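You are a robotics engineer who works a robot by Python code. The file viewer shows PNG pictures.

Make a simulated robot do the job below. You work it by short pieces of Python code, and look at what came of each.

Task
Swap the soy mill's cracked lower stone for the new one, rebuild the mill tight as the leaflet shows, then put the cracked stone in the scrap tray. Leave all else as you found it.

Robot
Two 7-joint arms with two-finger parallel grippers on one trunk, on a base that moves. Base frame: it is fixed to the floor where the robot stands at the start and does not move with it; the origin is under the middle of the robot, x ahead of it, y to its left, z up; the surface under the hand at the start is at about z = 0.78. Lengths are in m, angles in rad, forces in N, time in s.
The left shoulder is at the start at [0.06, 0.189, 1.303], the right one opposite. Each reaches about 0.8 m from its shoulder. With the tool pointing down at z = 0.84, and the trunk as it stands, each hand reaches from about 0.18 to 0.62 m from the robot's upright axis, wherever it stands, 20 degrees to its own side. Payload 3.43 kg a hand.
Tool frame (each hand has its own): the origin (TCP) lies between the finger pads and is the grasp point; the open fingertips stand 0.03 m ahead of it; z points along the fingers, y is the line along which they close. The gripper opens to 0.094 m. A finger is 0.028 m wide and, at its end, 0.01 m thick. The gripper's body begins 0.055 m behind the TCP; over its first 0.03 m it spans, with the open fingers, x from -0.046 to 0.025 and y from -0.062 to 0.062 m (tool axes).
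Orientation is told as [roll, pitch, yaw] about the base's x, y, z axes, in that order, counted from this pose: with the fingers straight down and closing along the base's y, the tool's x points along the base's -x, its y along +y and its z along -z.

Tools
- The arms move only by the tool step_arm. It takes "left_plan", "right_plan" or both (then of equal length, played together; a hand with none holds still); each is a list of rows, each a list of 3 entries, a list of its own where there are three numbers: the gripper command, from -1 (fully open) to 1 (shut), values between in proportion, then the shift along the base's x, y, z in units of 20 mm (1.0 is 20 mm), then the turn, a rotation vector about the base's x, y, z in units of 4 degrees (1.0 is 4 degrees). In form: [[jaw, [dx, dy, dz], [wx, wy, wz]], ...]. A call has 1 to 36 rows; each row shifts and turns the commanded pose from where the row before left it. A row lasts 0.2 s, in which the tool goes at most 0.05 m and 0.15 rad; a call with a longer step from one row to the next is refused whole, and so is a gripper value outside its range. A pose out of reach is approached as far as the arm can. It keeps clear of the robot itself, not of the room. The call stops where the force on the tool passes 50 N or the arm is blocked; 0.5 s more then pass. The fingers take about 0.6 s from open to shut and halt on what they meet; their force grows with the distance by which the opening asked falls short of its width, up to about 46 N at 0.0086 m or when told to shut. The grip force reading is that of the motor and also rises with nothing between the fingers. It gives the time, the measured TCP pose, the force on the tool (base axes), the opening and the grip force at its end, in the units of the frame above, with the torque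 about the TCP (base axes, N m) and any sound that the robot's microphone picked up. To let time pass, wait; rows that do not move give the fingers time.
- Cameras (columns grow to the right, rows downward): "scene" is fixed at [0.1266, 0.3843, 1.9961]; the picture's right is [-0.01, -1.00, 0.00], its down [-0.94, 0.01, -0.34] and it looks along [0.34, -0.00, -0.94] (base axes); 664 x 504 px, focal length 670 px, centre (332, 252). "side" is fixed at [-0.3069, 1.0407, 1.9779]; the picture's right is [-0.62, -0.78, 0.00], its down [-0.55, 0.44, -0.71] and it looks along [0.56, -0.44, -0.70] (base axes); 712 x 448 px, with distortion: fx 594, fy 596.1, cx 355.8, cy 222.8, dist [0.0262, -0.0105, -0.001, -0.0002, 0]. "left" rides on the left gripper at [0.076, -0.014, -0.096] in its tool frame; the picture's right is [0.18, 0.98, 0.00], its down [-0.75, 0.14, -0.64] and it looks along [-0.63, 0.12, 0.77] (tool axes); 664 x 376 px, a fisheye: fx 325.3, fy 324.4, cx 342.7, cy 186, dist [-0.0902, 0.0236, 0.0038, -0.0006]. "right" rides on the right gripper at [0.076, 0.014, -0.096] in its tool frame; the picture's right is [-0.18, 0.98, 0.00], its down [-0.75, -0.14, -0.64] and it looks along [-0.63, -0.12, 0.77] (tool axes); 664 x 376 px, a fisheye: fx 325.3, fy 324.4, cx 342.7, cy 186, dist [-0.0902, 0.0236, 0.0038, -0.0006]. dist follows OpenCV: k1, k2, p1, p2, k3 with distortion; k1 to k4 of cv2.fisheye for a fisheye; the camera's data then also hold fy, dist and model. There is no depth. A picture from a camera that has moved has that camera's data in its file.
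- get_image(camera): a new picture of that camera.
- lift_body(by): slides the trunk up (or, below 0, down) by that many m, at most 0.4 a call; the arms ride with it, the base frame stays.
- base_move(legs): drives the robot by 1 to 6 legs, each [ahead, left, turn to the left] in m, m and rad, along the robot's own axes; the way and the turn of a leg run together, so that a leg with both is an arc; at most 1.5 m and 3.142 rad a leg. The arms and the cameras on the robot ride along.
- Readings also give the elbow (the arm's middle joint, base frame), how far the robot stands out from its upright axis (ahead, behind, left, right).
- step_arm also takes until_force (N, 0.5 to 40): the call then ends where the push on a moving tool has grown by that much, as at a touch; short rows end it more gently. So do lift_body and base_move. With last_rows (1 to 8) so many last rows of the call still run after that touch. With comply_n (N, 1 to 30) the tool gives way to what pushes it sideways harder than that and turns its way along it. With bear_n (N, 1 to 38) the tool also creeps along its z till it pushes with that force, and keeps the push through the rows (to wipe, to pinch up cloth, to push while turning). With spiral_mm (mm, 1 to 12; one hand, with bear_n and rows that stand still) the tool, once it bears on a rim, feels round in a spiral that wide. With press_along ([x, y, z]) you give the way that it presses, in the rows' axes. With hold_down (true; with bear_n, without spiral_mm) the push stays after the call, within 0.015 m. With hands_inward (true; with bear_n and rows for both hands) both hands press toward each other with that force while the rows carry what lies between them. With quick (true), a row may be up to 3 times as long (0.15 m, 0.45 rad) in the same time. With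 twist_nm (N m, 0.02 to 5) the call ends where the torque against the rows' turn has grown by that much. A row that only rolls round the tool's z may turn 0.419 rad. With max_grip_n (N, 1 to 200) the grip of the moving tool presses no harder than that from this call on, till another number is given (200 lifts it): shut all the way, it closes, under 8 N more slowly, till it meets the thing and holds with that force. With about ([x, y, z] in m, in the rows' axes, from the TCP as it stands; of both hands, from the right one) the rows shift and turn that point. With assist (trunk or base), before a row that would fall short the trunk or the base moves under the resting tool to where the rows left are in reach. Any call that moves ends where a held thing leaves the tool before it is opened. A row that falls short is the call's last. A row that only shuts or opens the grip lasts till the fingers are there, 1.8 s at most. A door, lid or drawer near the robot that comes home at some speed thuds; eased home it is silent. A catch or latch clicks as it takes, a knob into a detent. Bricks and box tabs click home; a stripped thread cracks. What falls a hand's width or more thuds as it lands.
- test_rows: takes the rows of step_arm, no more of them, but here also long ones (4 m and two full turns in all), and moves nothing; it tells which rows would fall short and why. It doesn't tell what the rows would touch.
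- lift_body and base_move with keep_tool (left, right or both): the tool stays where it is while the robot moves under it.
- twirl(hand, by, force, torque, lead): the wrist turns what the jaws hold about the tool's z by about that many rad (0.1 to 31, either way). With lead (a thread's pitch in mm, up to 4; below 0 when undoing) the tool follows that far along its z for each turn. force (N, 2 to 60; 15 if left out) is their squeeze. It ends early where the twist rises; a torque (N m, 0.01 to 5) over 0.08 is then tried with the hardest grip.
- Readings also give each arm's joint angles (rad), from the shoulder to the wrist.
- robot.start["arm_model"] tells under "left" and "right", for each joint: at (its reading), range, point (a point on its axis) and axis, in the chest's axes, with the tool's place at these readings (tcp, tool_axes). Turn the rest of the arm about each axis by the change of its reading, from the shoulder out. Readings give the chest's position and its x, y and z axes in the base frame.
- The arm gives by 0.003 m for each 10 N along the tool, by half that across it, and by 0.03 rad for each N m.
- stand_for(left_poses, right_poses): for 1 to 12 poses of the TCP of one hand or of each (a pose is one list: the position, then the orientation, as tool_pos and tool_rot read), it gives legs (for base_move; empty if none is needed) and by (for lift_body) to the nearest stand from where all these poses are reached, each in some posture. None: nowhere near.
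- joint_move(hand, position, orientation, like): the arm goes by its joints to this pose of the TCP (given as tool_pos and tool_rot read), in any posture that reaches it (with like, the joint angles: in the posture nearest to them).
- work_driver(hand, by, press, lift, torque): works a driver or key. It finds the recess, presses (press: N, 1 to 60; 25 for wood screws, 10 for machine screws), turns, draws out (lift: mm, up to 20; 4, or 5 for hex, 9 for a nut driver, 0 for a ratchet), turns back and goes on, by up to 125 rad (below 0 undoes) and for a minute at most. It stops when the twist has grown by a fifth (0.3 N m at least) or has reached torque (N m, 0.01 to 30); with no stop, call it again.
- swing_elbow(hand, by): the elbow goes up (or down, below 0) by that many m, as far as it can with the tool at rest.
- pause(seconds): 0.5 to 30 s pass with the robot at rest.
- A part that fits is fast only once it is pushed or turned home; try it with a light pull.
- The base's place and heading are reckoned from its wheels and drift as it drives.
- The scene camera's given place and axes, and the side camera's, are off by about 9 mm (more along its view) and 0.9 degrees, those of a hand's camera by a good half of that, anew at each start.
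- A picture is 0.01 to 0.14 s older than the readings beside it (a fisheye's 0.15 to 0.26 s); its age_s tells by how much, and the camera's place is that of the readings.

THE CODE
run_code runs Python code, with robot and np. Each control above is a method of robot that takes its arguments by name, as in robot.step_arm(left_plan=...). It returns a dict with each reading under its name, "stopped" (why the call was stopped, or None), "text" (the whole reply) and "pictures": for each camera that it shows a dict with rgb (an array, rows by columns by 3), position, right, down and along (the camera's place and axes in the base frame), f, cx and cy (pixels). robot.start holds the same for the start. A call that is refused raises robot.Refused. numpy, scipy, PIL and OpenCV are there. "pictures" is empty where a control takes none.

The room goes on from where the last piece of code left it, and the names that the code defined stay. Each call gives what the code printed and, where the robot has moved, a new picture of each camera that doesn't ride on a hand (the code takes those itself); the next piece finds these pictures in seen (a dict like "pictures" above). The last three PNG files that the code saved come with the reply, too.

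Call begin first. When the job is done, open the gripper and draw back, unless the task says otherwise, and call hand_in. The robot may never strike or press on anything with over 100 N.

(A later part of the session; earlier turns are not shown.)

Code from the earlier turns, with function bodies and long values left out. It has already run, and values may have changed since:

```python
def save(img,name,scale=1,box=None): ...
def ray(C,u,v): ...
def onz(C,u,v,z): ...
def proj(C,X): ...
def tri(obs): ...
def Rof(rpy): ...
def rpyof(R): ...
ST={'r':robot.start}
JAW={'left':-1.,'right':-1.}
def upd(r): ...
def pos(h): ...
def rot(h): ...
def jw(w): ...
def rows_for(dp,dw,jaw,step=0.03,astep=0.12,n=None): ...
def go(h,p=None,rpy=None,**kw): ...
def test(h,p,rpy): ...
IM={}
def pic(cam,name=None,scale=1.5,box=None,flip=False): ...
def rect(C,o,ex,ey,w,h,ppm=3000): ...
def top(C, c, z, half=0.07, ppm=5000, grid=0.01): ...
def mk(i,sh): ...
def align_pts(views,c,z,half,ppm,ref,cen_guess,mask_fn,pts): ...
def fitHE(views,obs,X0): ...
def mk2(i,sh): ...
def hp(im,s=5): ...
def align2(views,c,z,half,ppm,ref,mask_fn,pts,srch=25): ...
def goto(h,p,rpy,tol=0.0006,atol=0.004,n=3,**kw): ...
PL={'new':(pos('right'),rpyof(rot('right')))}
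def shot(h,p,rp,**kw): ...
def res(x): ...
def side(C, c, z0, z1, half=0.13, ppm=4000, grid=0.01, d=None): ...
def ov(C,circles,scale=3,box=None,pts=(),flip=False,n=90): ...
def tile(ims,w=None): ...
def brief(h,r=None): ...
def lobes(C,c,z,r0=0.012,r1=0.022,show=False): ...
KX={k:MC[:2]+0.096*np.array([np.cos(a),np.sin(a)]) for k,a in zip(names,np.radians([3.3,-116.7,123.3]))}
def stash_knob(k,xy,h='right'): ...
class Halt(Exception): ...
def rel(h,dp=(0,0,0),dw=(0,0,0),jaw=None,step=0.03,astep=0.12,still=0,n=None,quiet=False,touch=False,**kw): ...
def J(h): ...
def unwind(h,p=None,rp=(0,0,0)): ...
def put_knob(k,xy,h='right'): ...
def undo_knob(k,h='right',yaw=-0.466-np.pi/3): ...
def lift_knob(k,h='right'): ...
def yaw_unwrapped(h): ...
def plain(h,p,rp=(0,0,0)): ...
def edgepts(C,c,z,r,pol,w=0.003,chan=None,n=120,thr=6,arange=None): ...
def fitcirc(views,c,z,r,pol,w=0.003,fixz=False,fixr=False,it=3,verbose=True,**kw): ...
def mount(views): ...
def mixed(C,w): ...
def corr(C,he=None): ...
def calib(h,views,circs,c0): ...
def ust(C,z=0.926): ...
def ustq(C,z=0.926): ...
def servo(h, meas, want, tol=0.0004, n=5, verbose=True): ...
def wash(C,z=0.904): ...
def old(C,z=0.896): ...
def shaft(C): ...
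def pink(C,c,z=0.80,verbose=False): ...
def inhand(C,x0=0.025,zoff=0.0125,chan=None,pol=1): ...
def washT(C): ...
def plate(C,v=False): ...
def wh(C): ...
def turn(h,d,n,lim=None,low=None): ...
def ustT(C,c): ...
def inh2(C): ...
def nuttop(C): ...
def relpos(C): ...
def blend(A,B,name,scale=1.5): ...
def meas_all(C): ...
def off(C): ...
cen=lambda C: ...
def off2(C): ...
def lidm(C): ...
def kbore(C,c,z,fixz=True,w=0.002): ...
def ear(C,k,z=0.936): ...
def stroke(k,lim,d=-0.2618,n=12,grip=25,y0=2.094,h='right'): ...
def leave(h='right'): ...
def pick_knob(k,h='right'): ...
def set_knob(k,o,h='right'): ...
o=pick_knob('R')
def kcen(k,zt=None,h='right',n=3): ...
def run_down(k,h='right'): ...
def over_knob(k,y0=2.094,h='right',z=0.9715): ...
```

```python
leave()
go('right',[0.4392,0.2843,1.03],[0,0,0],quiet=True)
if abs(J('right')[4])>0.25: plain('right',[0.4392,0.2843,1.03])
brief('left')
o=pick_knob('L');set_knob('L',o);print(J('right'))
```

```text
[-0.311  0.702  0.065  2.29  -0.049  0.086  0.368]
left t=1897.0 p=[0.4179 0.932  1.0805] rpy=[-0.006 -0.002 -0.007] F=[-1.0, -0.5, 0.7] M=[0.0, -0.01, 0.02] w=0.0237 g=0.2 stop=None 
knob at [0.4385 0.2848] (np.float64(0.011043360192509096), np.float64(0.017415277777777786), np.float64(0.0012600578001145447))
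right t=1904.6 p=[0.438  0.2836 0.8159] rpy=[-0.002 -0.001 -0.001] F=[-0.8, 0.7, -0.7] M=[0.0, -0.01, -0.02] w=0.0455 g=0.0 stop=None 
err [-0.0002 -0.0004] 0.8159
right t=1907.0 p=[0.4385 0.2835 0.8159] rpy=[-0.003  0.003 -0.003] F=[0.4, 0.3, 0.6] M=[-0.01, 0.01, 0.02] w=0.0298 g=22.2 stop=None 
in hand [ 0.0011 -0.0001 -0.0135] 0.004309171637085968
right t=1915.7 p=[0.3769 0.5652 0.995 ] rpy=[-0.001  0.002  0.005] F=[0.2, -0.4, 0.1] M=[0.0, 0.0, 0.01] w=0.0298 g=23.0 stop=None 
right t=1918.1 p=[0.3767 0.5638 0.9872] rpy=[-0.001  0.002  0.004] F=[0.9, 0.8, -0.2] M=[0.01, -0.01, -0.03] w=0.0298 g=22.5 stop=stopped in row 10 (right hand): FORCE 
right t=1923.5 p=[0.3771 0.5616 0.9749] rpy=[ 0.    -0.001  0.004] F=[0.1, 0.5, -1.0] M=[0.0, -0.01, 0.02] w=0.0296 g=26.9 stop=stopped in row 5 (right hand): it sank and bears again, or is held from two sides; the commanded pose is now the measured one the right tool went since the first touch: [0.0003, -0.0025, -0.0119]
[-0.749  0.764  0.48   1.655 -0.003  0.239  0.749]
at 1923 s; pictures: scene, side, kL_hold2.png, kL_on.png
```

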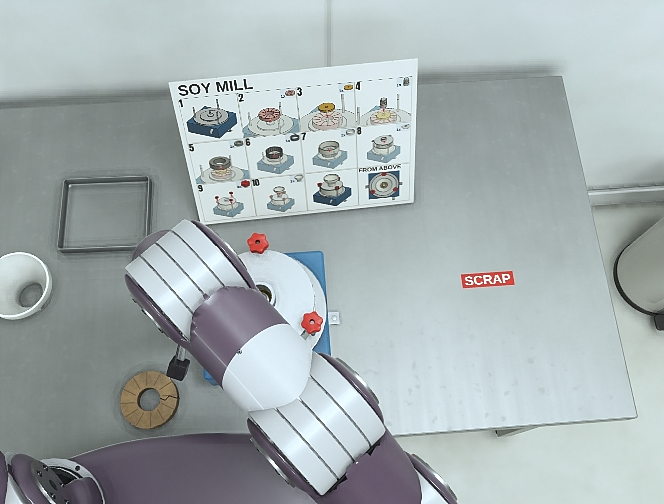

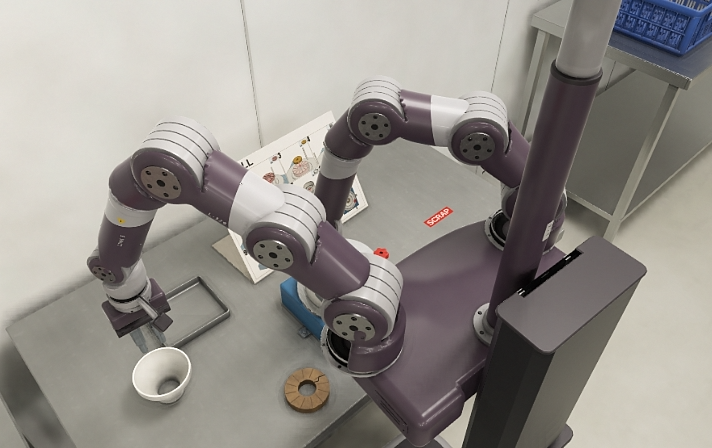

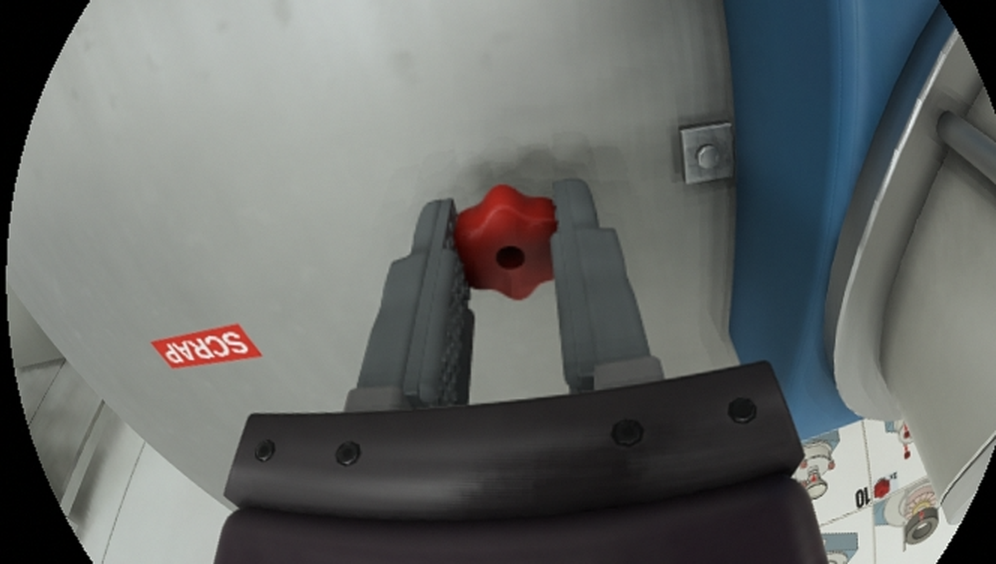

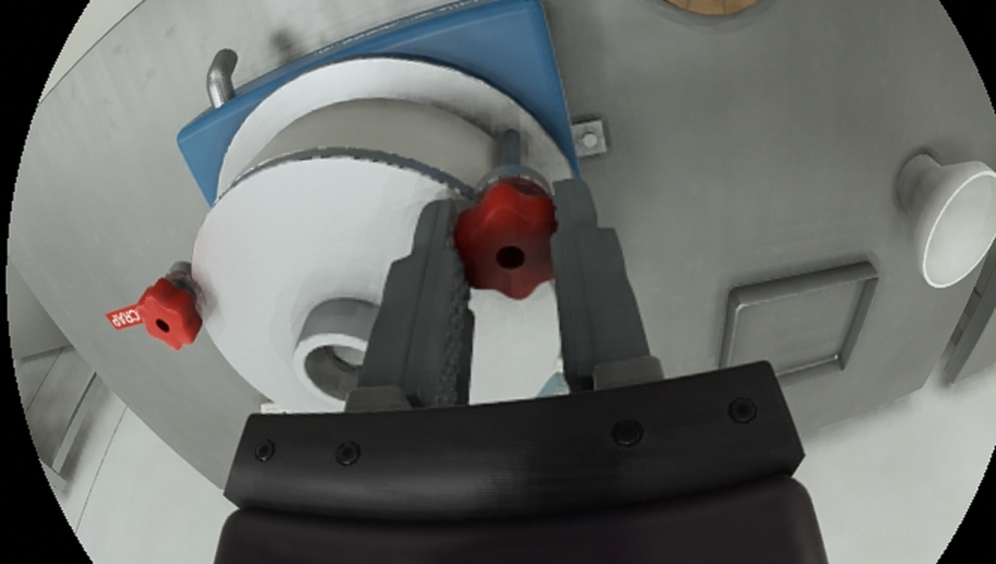

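```python
run_down('L')
if abs(J('right')[4])>0.4: over_knob('L')
for i in range(3):
    if stroke('L',0.095): break
pic('right','kL_b',1.5);print(J('right'))
```

```text
right t=1925.2 p=[0.3773 0.5626 0.9739] rpy=[-0.003 -0.001 -1.041] F=[-0.5, -0.7, -1.1] M=[0.01, -0.03, 0.05] w=0.0296 g=26.8 stop=None 
[-0.749  0.749  0.515  1.625  0.005  0.255 -1.36 ] 2.103
err [-0.   0.8]
right t=1979.3 p=[0.3774 0.562  0.9711] rpy=[ 0.008  0.01  -1.057] F=[-0.3, 0.7, 0.3] M=[0.0, 0.01, -0.01] w=0.0456 g=0.1 stop=None fingers rolled: 15.708 | strokes: 6
[-0.745  0.698  0.625  1.555  0.03   0.251  1.775] -1.057
[0.3781 0.561  0.9571 0.0043] [ 0.0007 -0.001 ] (np.float64(0.02697516457788286), np.float64(0.01689444444444445), np.float64(0.0006618000012915979))
err [0.2 0.1]
right t=1984.6 p=[0.3777 0.5624 0.9712] rpy=[0.013 0.008 2.127] F=[0.0, 4.4, 0.9] M=[0.05, -0.04, 0.03] w=0.0296 g=22.3 stop=None 
right t=1995.0 p=[0.3787 0.5612 0.9712] rpy=[ 0.014  0.006 -0.144] F=[0.7, -1.1, 0.6] M=[0.02, -0.02, -0.11] w=0.0295 g=22.6 stop=stopped in row 3 (right hand): the torque grew by the amount asked; the commanded pose is now the measured one 
(np.float64(1.864), -0.01, 0.2, 0.0296, 0.9712)
(np.float64(1.601), -0.01, -0.6, 0.0296, 0.9719)
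(np.float64(1.338), -0.03, 0.0, 0.0296, 0.9718)
(np.float64(1.076), 0.04, -0.3, 0.0296, 0.9718)
(np.float64(0.818), 0.06, -0.6, 0.0296, 0.9717)
(np.float64(0.552), 0.06, 0.4, 0.0295, 0.9713)
(np.float64(0.295), 0.05, 0.0, 0.0295, 0.9713)
(np.float64(0.029), 0.06, -0.1, 0.0295, 0.9712)
(np.float64(-0.144), -0.11, 0.6, 0.0295, 0.9712)
[-0.74   0.696  0.632  1.545  0.047  0.262  0.838]
at 1995 s; pictures: scene, side, kL_a.png, kL_b.png
```

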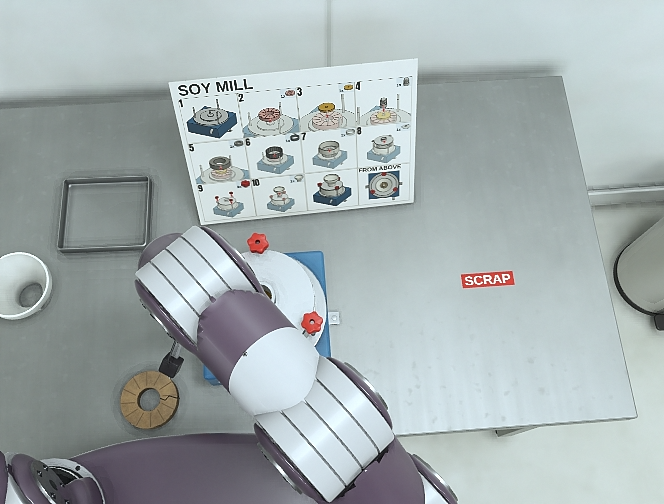

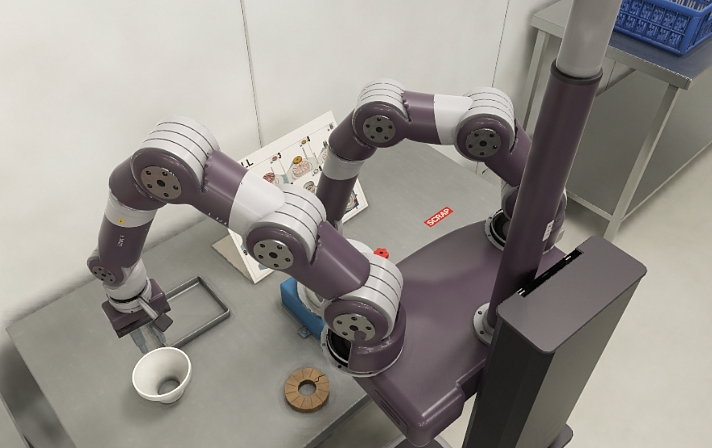

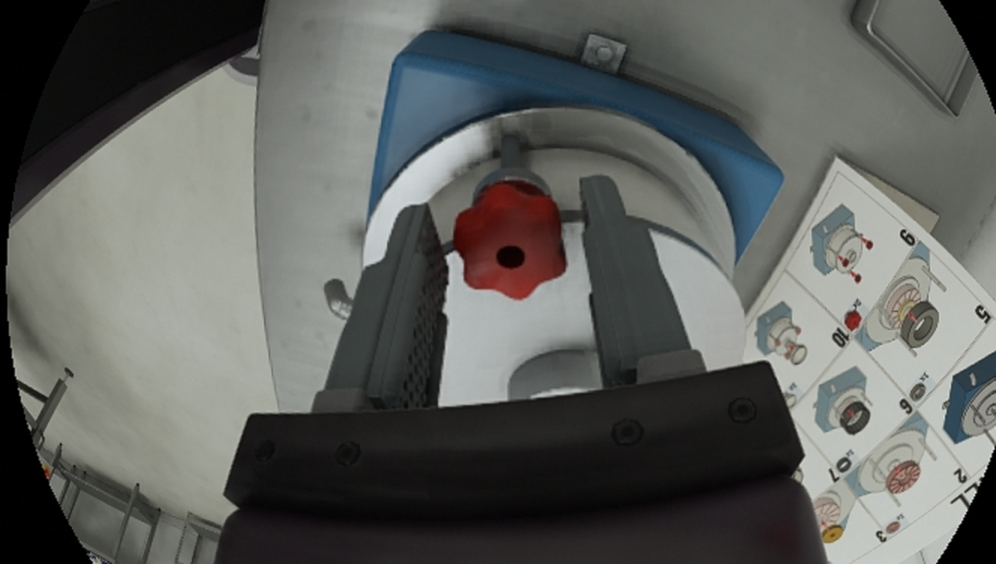

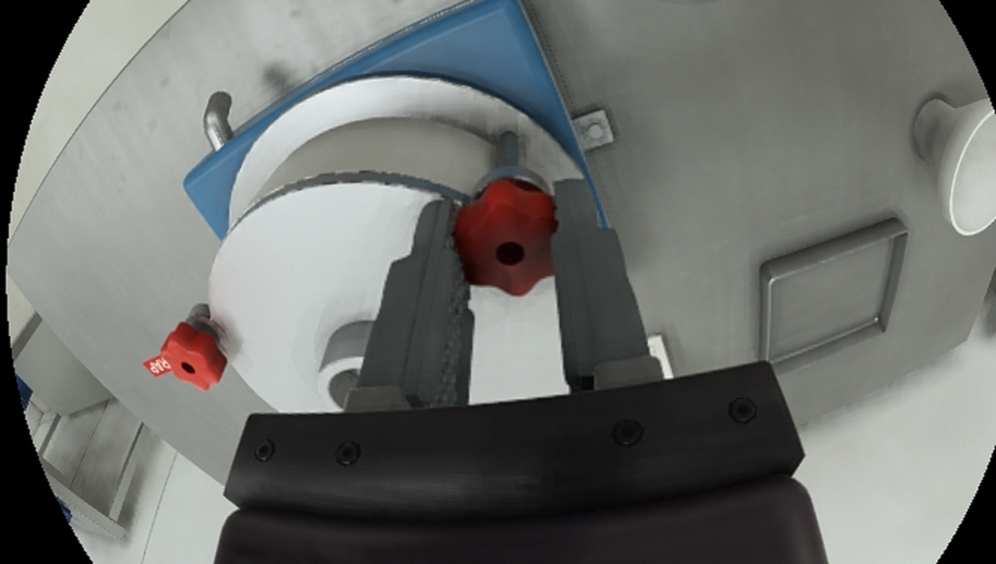

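```python
def turn2(h,d,n,lim):
    out=[]
    for i in range(n):
        r=rel(h,dw=[0,0,d],still=5,quiet=True)
        ms=[r[h+'_moment'][2]]+[upd(robot.pause(seconds=0.5))[h+'_moment'][2] for _ in range(2)]
        out.append((round(yaw_unwrapped(h),3),round(float(np.mean(ms)),3),ms,r[h+'_force'][2],r[h+'_grip_width']))
        ex=[l for l in r['text'].split('\n') if 'sound' in l or 'heard' in l]
        if ex: print(ex);break
        if np.mean(ms)>lim: break
    for o in out: print(o)
rel('right',jaw=1,still=3,max_grip_n=35)
turn2('right',-0.15,10,0.2)
```

```text
right t=1995.8 p=[0.3787 0.5612 0.9712] rpy=[ 0.012  0.005 -0.137] F=[0.4, -0.9, 0.0] M=[0.02, -0.06, -0.08] w=0.029 g=35.4 stop=None 
(np.float64(-0.287), 0.063, [0.06, 0.08, 0.05], -0.4, 0.029)
(np.float64(-0.437), 0.09, [0.06, 0.08, 0.13], -0.1, 0.029)
(np.float64(-0.582), 0.113, [0.14, 0.1, 0.1], 0.7, 0.029)
(np.float64(-0.737), 0.093, [0.12, 0.07, 0.09], 0.2, 0.029)
(np.float64(-0.884), 0.113, [0.14, 0.1, 0.1], 0.8, 0.029)
(np.float64(-1.035), 0.12, [0.15, 0.11, 0.1], 0.3, 0.0295)
(np.float64(-1.181), 0.093, [0.11, 0.11, 0.06], 0.9, 0.0295)
(np.float64(-1.336), 0.137, [0.17, 0.15, 0.09], 0.4, 0.0295)
(np.float64(-1.481), 0.15, [0.2, 0.14, 0.11], -0.2, 0.0295)
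(np.float64(-1.633), 0.177, [0.19, 0.21, 0.13], -0.5, 0.0295)
at 2021 s; pictures: scene, side
```

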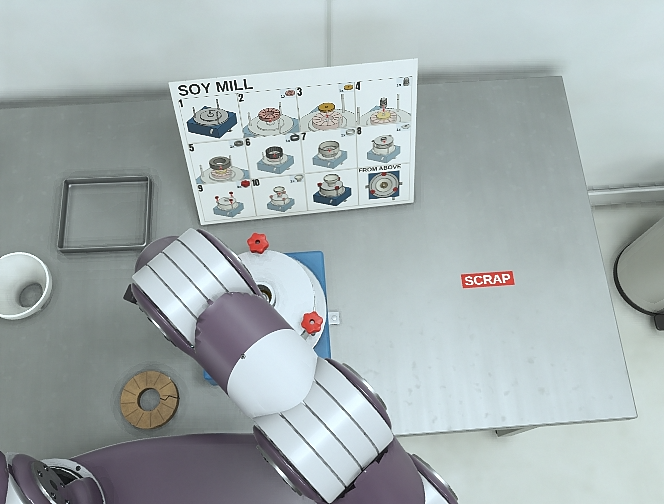

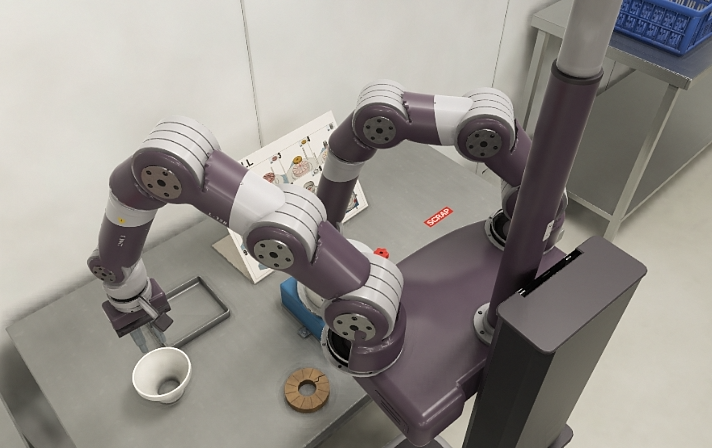

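```python
def regrip(k,y0,grip=35,h='right'):
    rel(h,jaw=jw(0.046),still=3,quiet=True)
    C=pic(h);x=kbore(C,KX[k],C['tp'][2]-0.014,w=0.003);a=lobes(C,x[:2],C['tp'][2]-0.016)[0];print('lobe',a)
    y=a+np.round((y0-a)/(np.pi/3))*np.pi/3
    rel(h,[0,0,0],[0,0,y-yaw_unwrapped(h)],astep=0.35,still=1,quiet=True)
    kcen(k)
    rel(h,jaw=1,still=5,max_grip_n=grip)
regrip('L',1.5)
turn2('right',-0.15,10,0.225)
```

```text
lobe 0.47592414182948545
err [-0.5  0.5]
right t=2026.4 p=[0.3787 0.5612 0.9725] rpy=[0.017 0.006 1.52 ] F=[0.2, -1.1, -0.4] M=[0.01, -0.07, 0.03] w=0.0297 g=31.0 stop=None 
(np.float64(1.374), 0.167, [0.22, 0.16, 0.12], -1.0, 0.0297)
(np.float64(1.224), 0.177, [0.19, 0.15, 0.19], -0.1, 0.0297)
(np.float64(1.077), 0.18, [0.18, 0.19, 0.17], 0.2, 0.0297)
(np.float64(0.926), 0.25, [0.32, 0.26, 0.17], 1.9, 0.0297)
at 2036 s; pictures: scene, side
```

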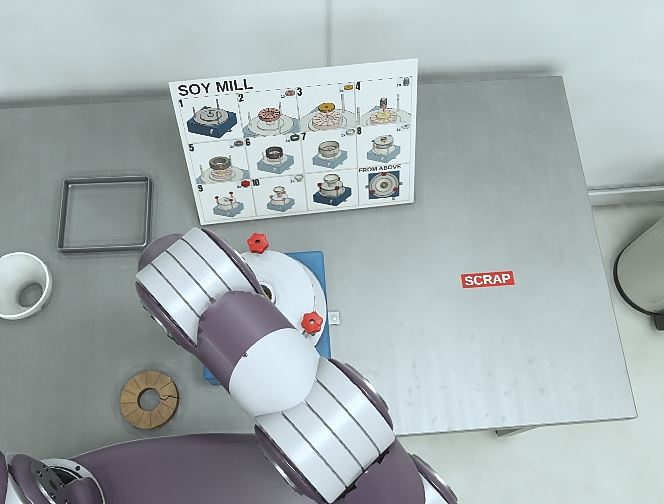

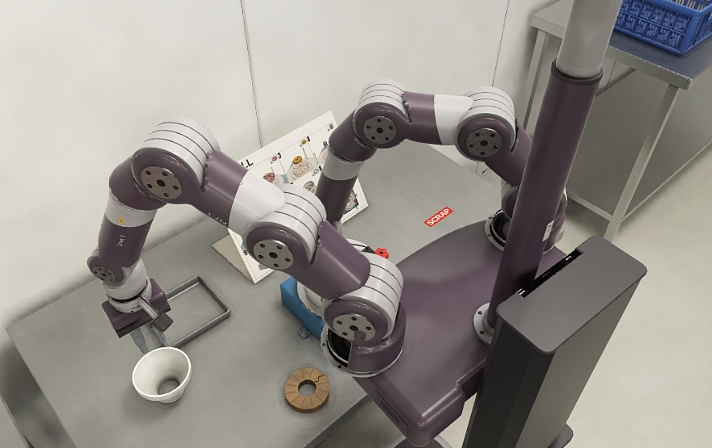

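```python
turn2('right',-0.04,3,0.28)
pic('right','kL_b',1.5)
```

```text
(np.float64(0.884), 0.183, [0.27, 0.16, 0.12], 0.0, 0.0297)
(np.float64(0.847), 0.243, [0.32, 0.23, 0.18], -0.4, 0.0297)
(np.float64(0.805), 0.237, [0.31, 0.22, 0.18], 0.7, 0.0297)
at 2043 s; pictures: scene, side, kL_b.png
```

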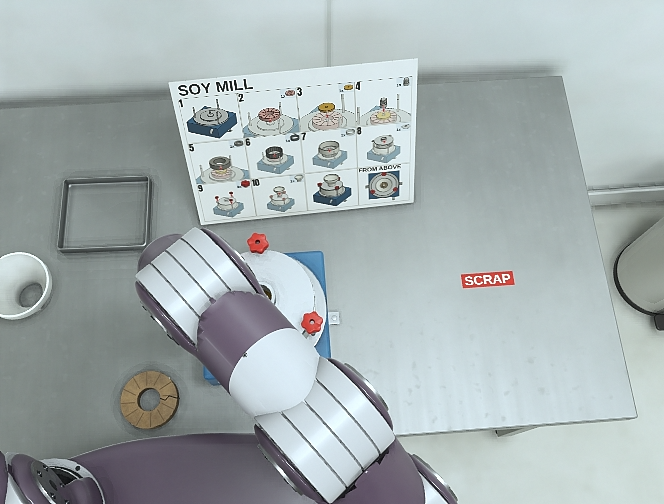

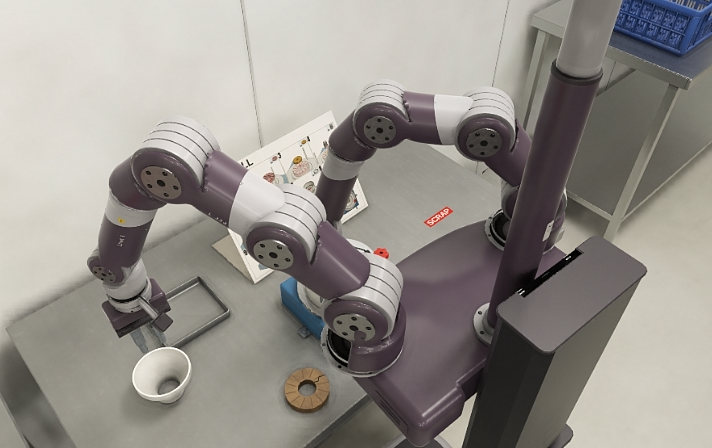

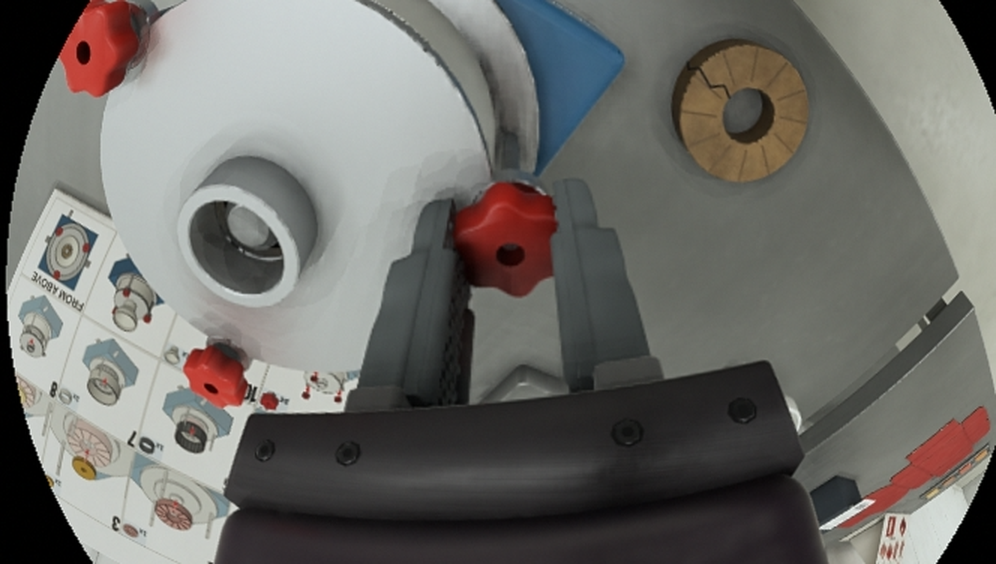

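```python
turn('right',-0.08,5,lim=0.42)
print(ST['r']['text'])
```

```text
(0.735, 0.48, 0.0, 0.0297)
time: 2044.0
left_tool_pos: [0.4203, 0.9317, 1.0798]
left_tool_rot: [-0.006, -0.002, -0.007]
left_force: [0.4, 0.3, -0.3]
left_mean force: [0.13, -0.1, 0.11]
left_moment: [0.01, -0.01, 0.05]
left_grip_width: 0.0237
left_grip_force: 0.1
left_joint angles: [0.667, 0.74, 0.03, 1.892, 0.014, 0.482, -0.686]
left_elbow: [0.292, 0.8368, 1.5097]
right_tool_pos: [0.3784, 0.5612, 0.9724]
right_tool_rot: [0.009, 0.004, 0.735]
right_force: [0.0, -2.7, 0.0]
right_mean force: [0.57, -3.04, 0.11]
right_moment: [0.09, -0.12, 0.48]
right_grip_width: 0.0297
right_grip_force: 31.1
right_joint angles: [-0.744, 0.689, 0.649, 1.524, 0.031, 0.281, -0.023]
right_elbow: [0.2998, 0.4875, 1.4254]
right joints allow a turn about the tool's z of: [2.967, -2.967]
trunk travel left (down, up): [-0.875, 0.115]
robot x, y, heading: [0.043, 0.4954, 0.0]
stands out: [0.429, 0.258, 0.49, 0.28]
chest position: [0.047, 0.4977, 1.3018]
chest axes: [[1.0, 0.0012, -0.0016], [-0.0012, 1.0, -0.0011], [0.0016, 0.0011, 1.0]]
stops so far: 1
at 2044 s; pictures: scene, side
```

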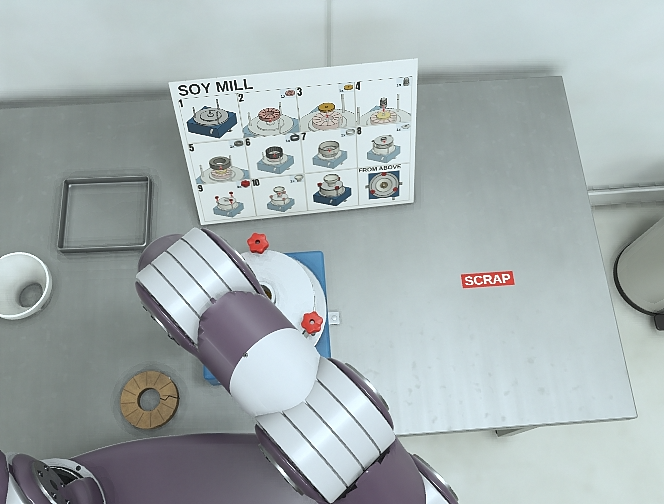

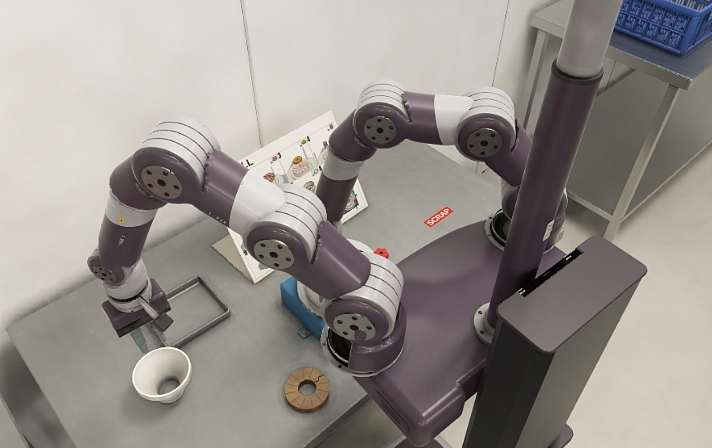

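```python
def tighten(k,h='right'):
    over_knob(k,y0=2.094)
    regrip(k,2.1)
    out=[]
    for i in range(30):
        m=out[-1][1] if out else 0
        d=-0.15 if m<0.23 else -0.07
        r=rel(h,dw=[0,0,d],still=2,quiet=True)
        out.append((round(float(yaw_unwrapped(h)),3),r[h+'_moment'][2],r[h+'_force'][2],r[h+'_grip_width']))
        ex=[l for l in r['text'].split('\n') if 'sound' in l or 'heard' in l or 'crack' in l]
        if ex: print(ex);break
        if out[-1][1]>0.41 or yaw_unwrapped(h)<-1.6: break
    print(out)
    pic(h,'k'+k+'_t',1.5)
tighten('F')
```

```text
right t=2056.7 p=[0.526  0.4898 0.9712] rpy=[0.003 0.    2.09 ] F=[-1.0, 0.0, -0.3] M=[-0.03, 0.02, 0.01] w=0.0455 g=0.1 stop=None 
[-0.405  0.918  0.478  1.213  0.     0.532 -1.684]
lobe 0.37457888952353535
err [-1.8  1.1]
err [-0.4  0.4]
right t=2061.1 p=[0.5239 0.49   0.9722] rpy=[0.001 0.002 2.469] F=[-0.3, 1.2, 0.5] M=[-0.2, -0.04, 0.0] w=0.0291 g=31.5 stop=None 
[(2.331, 0.32, -0.6, 0.0291), (2.261, 0.29, 1.3, 0.0291), (2.191, 0.29, -0.2, 0.0291), (2.119, 0.29, -0.2, 0.0291), (2.051, 0.29, 0.4, 0.0291), (1.976, 0.29, -1.0, 0.0291), (1.913, 0.31, -0.1, 0.0291), (1.842, 0.31, -0.1, 0.0291), (1.77, 0.31, -0.2, 0.0291), (1.701, 0.33, 0.0, 0.0291), (1.638, 0.49, -0.6, 0.0291)]
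at 2069 s; pictures: scene, side, kF_t.png
```

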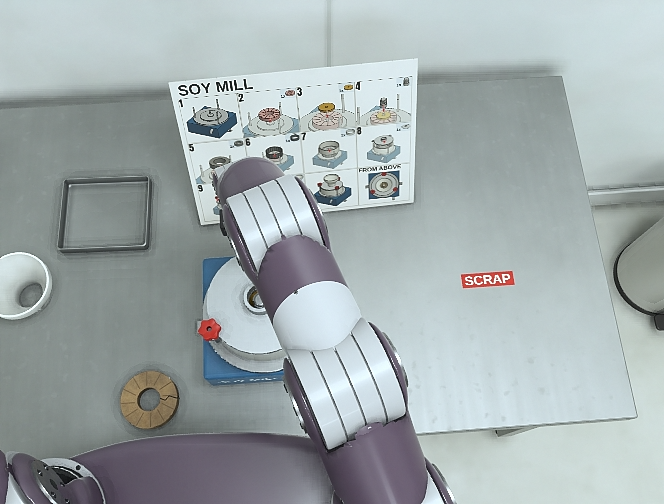

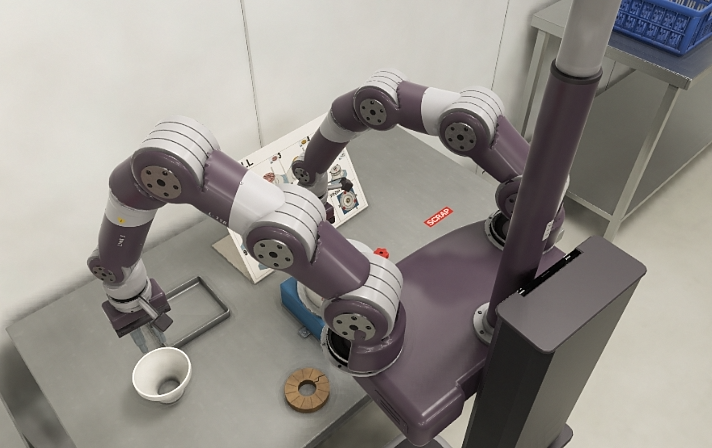

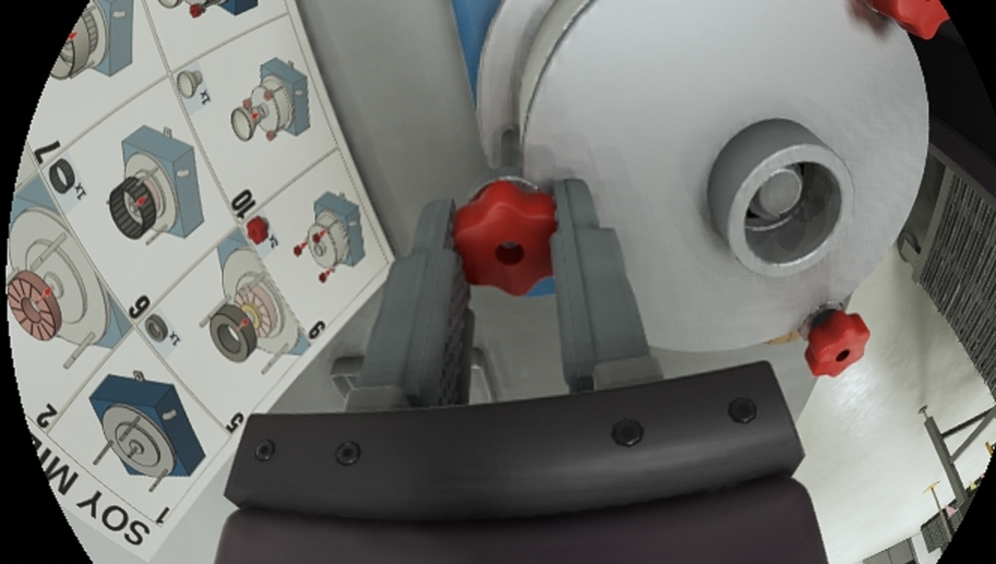

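```python
tighten('R')
```

```text
right t=2081.4 p=[0.3859 0.3974 0.9724] rpy=[-0.005  0.     2.091] F=[-0.4, 0.6, 1.3] M=[0.0, 0.0, -0.03] w=0.0468 g=0.0 stop=None 
[-0.305  0.536  0.775  1.78   0.03   0.044 -1.815]
lobe -0.2699585249714626
err [1.7 0.8]
err [0.6 0.3]
right t=2085.6 p=[0.388  0.3979 0.973 ] rpy=[-0.002  0.001  1.824] F=[2.2, -0.7, 1.8] M=[0.02, 0.0, -0.02] w=0.0296 g=31.6 stop=None 
[(1.682, 0.18, 1.9, 0.0296), (1.535, 0.21, 0.2, 0.0296), (1.383, 0.23, 2.3, 0.0296), (1.317, 0.29, 2.6, 0.0296), (1.242, 0.2, -0.6, 0.0296), (1.092, 0.22, 0.0, 0.0296), (0.945, 0.29, 0.3, 0.0296), (0.876, 0.3, 0.2, 0.0296), (0.809, 0.35, 0.0, 0.0296), (0.739, 0.42, -0.3, 0.0296)]
at 2094 s; pictures: scene, side, kR_t.png
```

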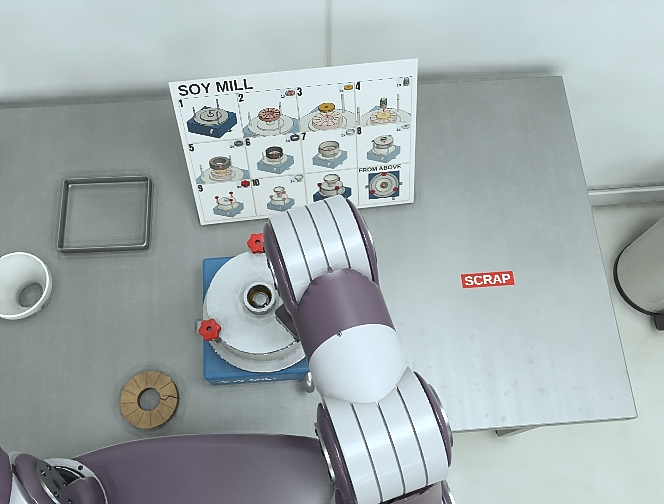

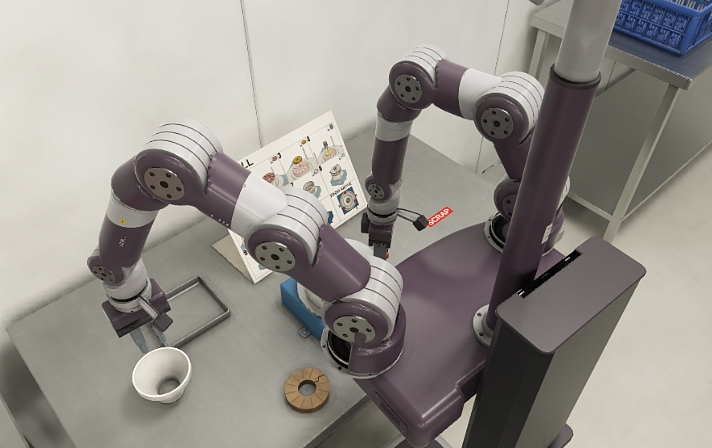

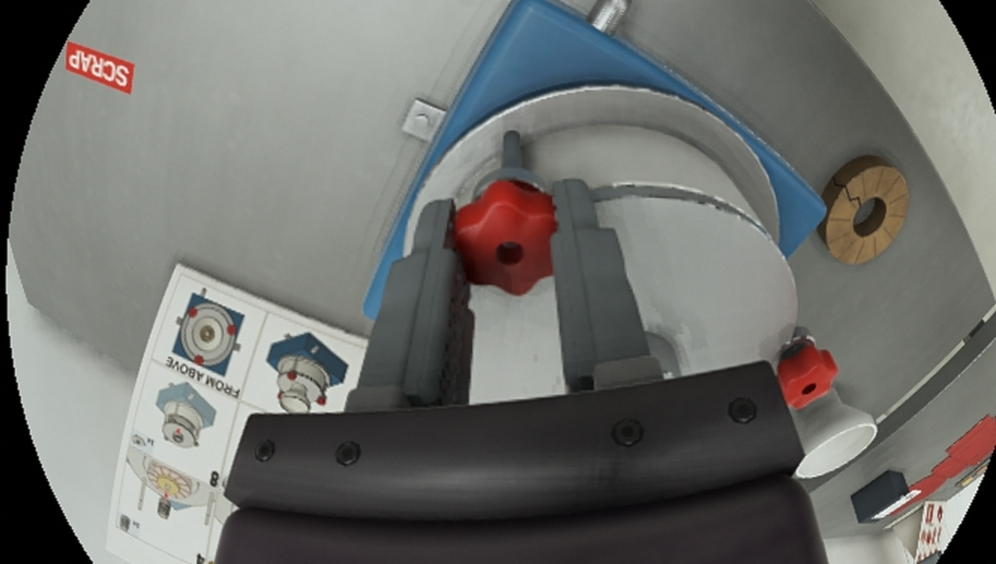

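```python
def finish(lim=0.56,n=8,h='right',d=-0.04):
    out=[]
    for i in range(n):
        r=rel(h,dw=[0,0,d],still=2,quiet=True)
        out.append((round(float(yaw_unwrapped(h)),3),r[h+'_moment'][2],r[h+'_force'][2],r[h+'_grip_width']))
        ex=[l for l in r['text'].split('\n') if 'sound' in l or 'heard' in l or 'crack' in l]
        if ex: print(ex);break
        if out[-1][1]>lim: break
    print(out)
rel('right',jaw=1,still=3,max_grip_n=45)
finish(n=6)
def knob_state(k,h='right'):
    rel(h,jaw=jw(0.046),still=3,quiet=True)
    C=pic(h,'k'+k+'_t',1.5);x=kbore(C,KX[k],0.9575,w=0.003);print(k,x,'lobe',lobes(C,x[:2],0.955),'yaw',yaw_unwrapped(h))
knob_state('R')
```

```text
right t=2094.6 p=[0.3884 0.3991 0.9715] rpy=[-0.008  0.003  0.734] F=[2.4, 0.1, -1.1] M=[0.04, 0.0, 0.25] w=0.0292 g=45.1 stop=None 
[(0.698, 0.41, 0.5, 0.0292), (0.653, 0.33, 0.2, 0.0292), (0.619, 0.37, 1.1, 0.0292), (0.578, 0.35, -0.1, 0.0292), (0.535, 0.37, -0.9, 0.0292), (0.499, 0.33, 1.0, 0.0292)]
R [0.3879 0.3972 0.9575 0.0043] lobe (np.float64(0.47070744765313394), np.float64(0.017194444444444453), np.float64(0.0007800744338153428)) yaw 0.4789999999999999
at 2100 s; pictures: scene, side, kR_t.png
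```

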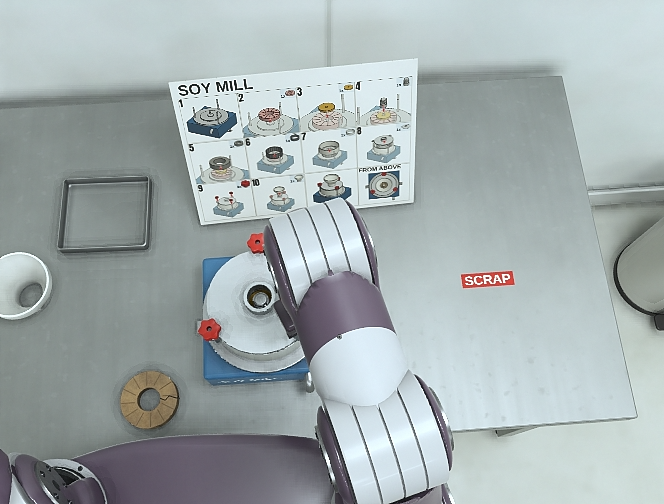

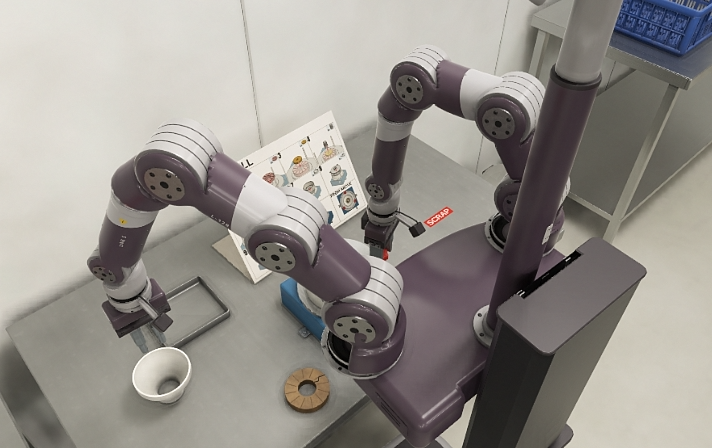

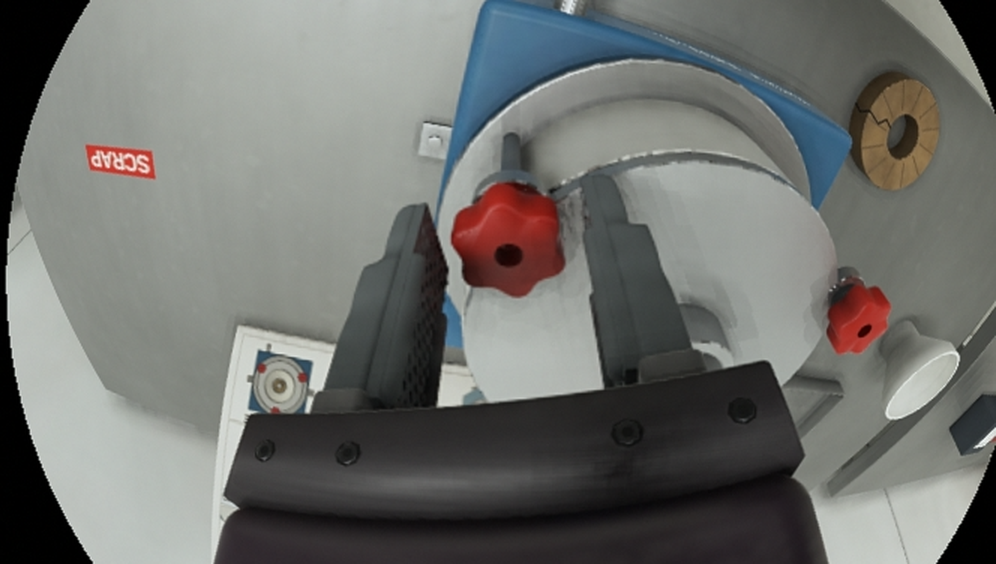

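```python
for k in 'LF':
    over_knob(k,y0=1.6)
    regrip(k,1.6,grip=45)
    finish(lim=0.42,n=3,d=-0.06)
    knob_state(k)
leave()
go('right',[0.38,0.15,1.08],[0,0,0])
```

```text
right t=2112.1 p=[0.3778 0.5645 0.9727] rpy=[0.004 0.002 1.598] F=[0.2, -0.4, 0.3] M=[0.0, -0.02, 0.03] w=0.0464 g=0.0 stop=None 
[-0.752  0.646  0.735  1.454  0.003  0.309 -0.85 ]
lobe -0.2967263570465617
err [ 0.6 -2. ]
err [-0.3 -0.8]
err [-0.3 -0.9]
right t=2117.4 p=[0.3773 0.5629 0.9729] rpy=[0.002 0.    1.796] F=[2.4, -0.9, 0.3] M=[0.01, -0.02, 0.0] w=0.0292 g=45.7 stop=None 
[(1.758, 0.51, 0.3, 0.0292)]
L [0.377  0.5636 0.9575 0.0043] lobe (np.float64(-0.338167267761823), np.float64(0.018137500000000008), np.float64(0.0010736331781379623)) yaw 1.74
right t=2131.4 p=[0.5263 0.4911 0.971 ] rpy=[-0.002 -0.001  1.604] F=[0.0, -0.5, -1.2] M=[0.03, 0.03, -0.02] w=0.0463 g=0.0 stop=None 
[-0.407  0.885  0.548  1.161 -0.002  0.545 -1.194]
lobe -0.4387564268573152
err [-1.4 -1.5]
err [-0.2 -0. ]
right t=2135.2 p=[0.5242 0.4884 0.9719] rpy=[ 0.008 -0.002  1.647] F=[-1.4, 1.1, -0.2] M=[-0.11, 0.17, 0.02] w=0.0295 g=46.3 stop=None 
[(1.605, 0.32, 0.3, 0.0294), (1.543, 0.31, 0.4, 0.0294), (1.486, 0.38, 0.0, 0.0294)]
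F [0.524  0.4887 0.9575 0.0043] lobe (np.float64(0.45258642579802233), np.float64(0.017998611111111118), np.float64(0.0011091186210127886)) yaw 1.471
[-0.405  0.75   0.536  1.244  0.003  0.607  0.408]
right t=2146.4 p=[0.3803 0.1463 1.0802] rpy=[ 0.001 -0.003  0.001] F=[1.1, -0.6, 0.0] M=[-0.01, 0.01, -0.02] w=0.0461 g=0.0 stop=None
at 2146 s; pictures: scene, side, kL_t.png, kF_t.png
```

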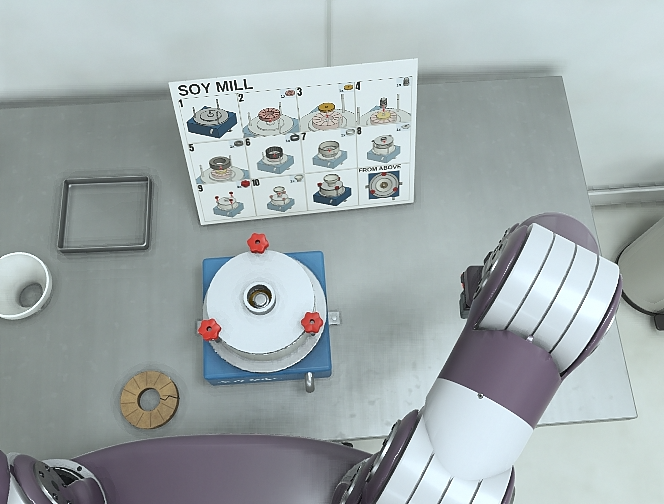

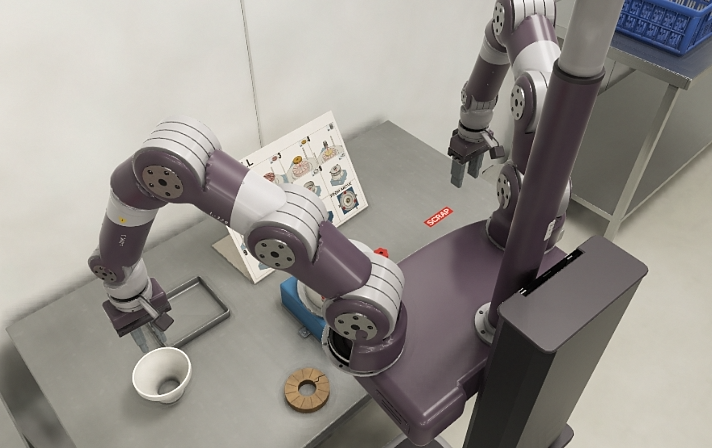

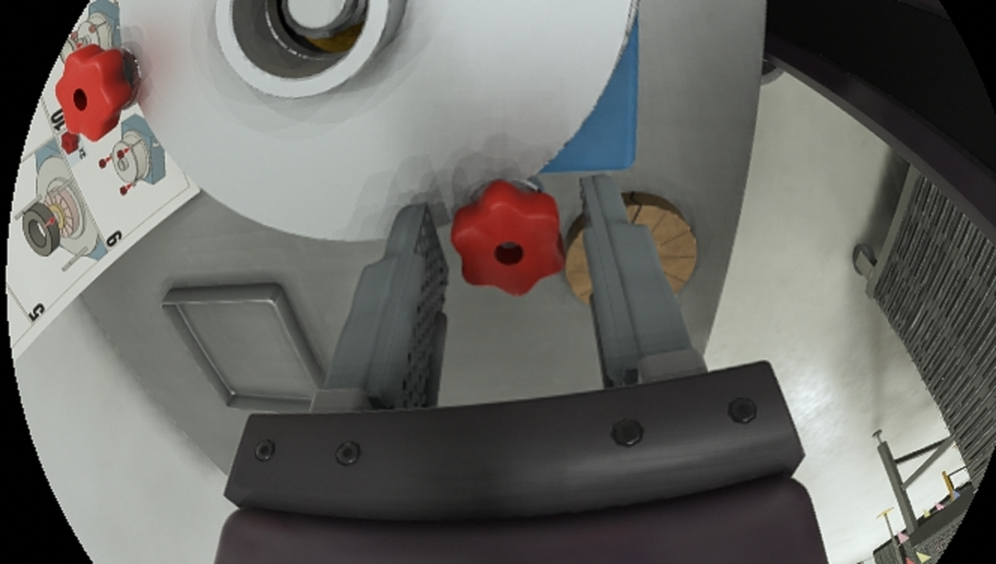

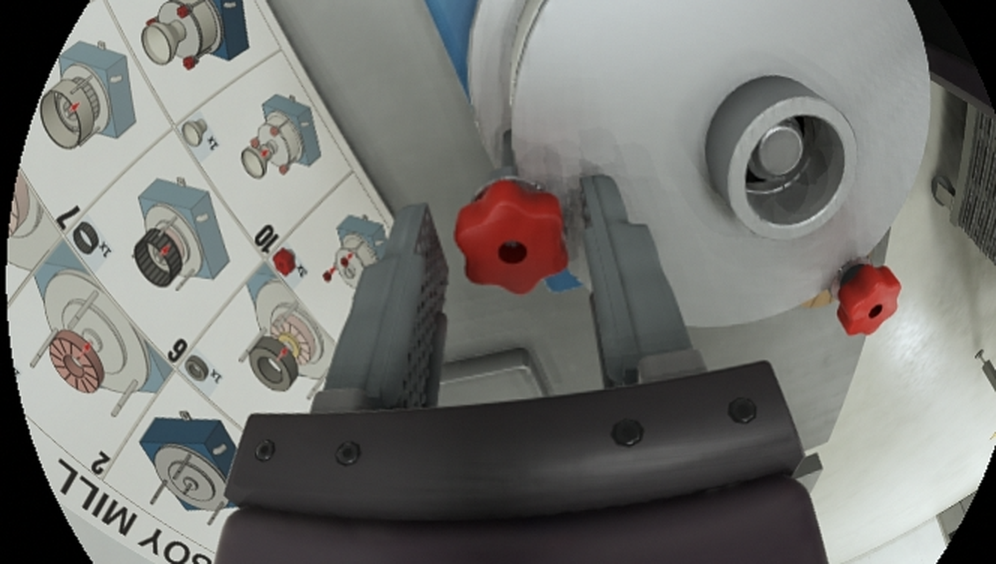

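```python
print(J('left'))
go('left',[0.4841,0.9863,1.0],[0,0,0],jaw=jw(0.024),quiet=True)
goto('left',[0.4841,0.9863,0.915],[0,0,0])
C=pic('left','hp_pre',1.5);x=fitcirc([C],[0.4841,0.9288],0.863,0.057,1,fixr=True)
goto('left',[x[0],x[1]+0.0578,0.8780],[0,0,0],until_force=4,step=0.01)
rel('left',jaw=1,still=6,max_grip_n=25)
rel('left',[0,0,0.03],step=0.01,still=2)
C=pic('left','hp_up',1.5);blend(C,IM['hop_hold'],'bl')
for k in ['hp_up','hop_hold']:
    C=IM[k];x=fitcirc([C],C['tp'][:2]+[0.0,-0.0575],C['tp'][2]-0.015,0.057,1,fixr=True);print(k,x[:3]-C['tp'],C['tp'])
```

```text
[ 0.667  0.744  0.026  1.892  0.014  0.483 -0.686]
left t=2151.6 p=[0.4833 0.9846 0.9155] rpy=[-0.004  0.    -0.006] F=[0.8, -0.2, 0.0] M=[0.03, 0.0, 0.0] w=0.0237 g=0.2 stop=None 
circle [0.4831 0.9273 0.8636 0.057 ] n [101] mad 0.12
left t=2155.8 p=[0.4834 0.9852 0.878 ] rpy=[ 0.001  0.004 -0.007] F=[-0.8, 0.7, 0.0] M=[-0.01, 0.0, 0.0] w=0.0237 g=0.1 stop=None 
left t=2158.2 p=[0.4837 0.9853 0.8778] rpy=[0.    0.008 0.001] F=[-0.6, -0.2, 0.9] M=[-0.03, -0.04, -0.01] w=0.0041 g=24.2 stop=None 
left t=2159.3 p=[0.4818 0.9845 0.9069] rpy=[0.002 0.01  0.001] F=[0.6, 0.1, -0.1] M=[0.03, 0.03, 0.0] w=0.0041 g=24.3 stop=None 
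circle [0.4816 0.9274 0.8928 0.057 ] n [110] mad 0.1
hp_up [-0.0002 -0.0571 -0.0141] [0.4818 0.9845 0.9069]
circle [0.4303 0.4834 1.0837 0.057 ] n [108] mad 0.11
hop_hold [ 0.0003 -0.057  -0.0157] [0.43   0.5404 1.0994]
at 2159 s; pictures: scene, side, hp_pre.png, hp_up.png, bl.png
```

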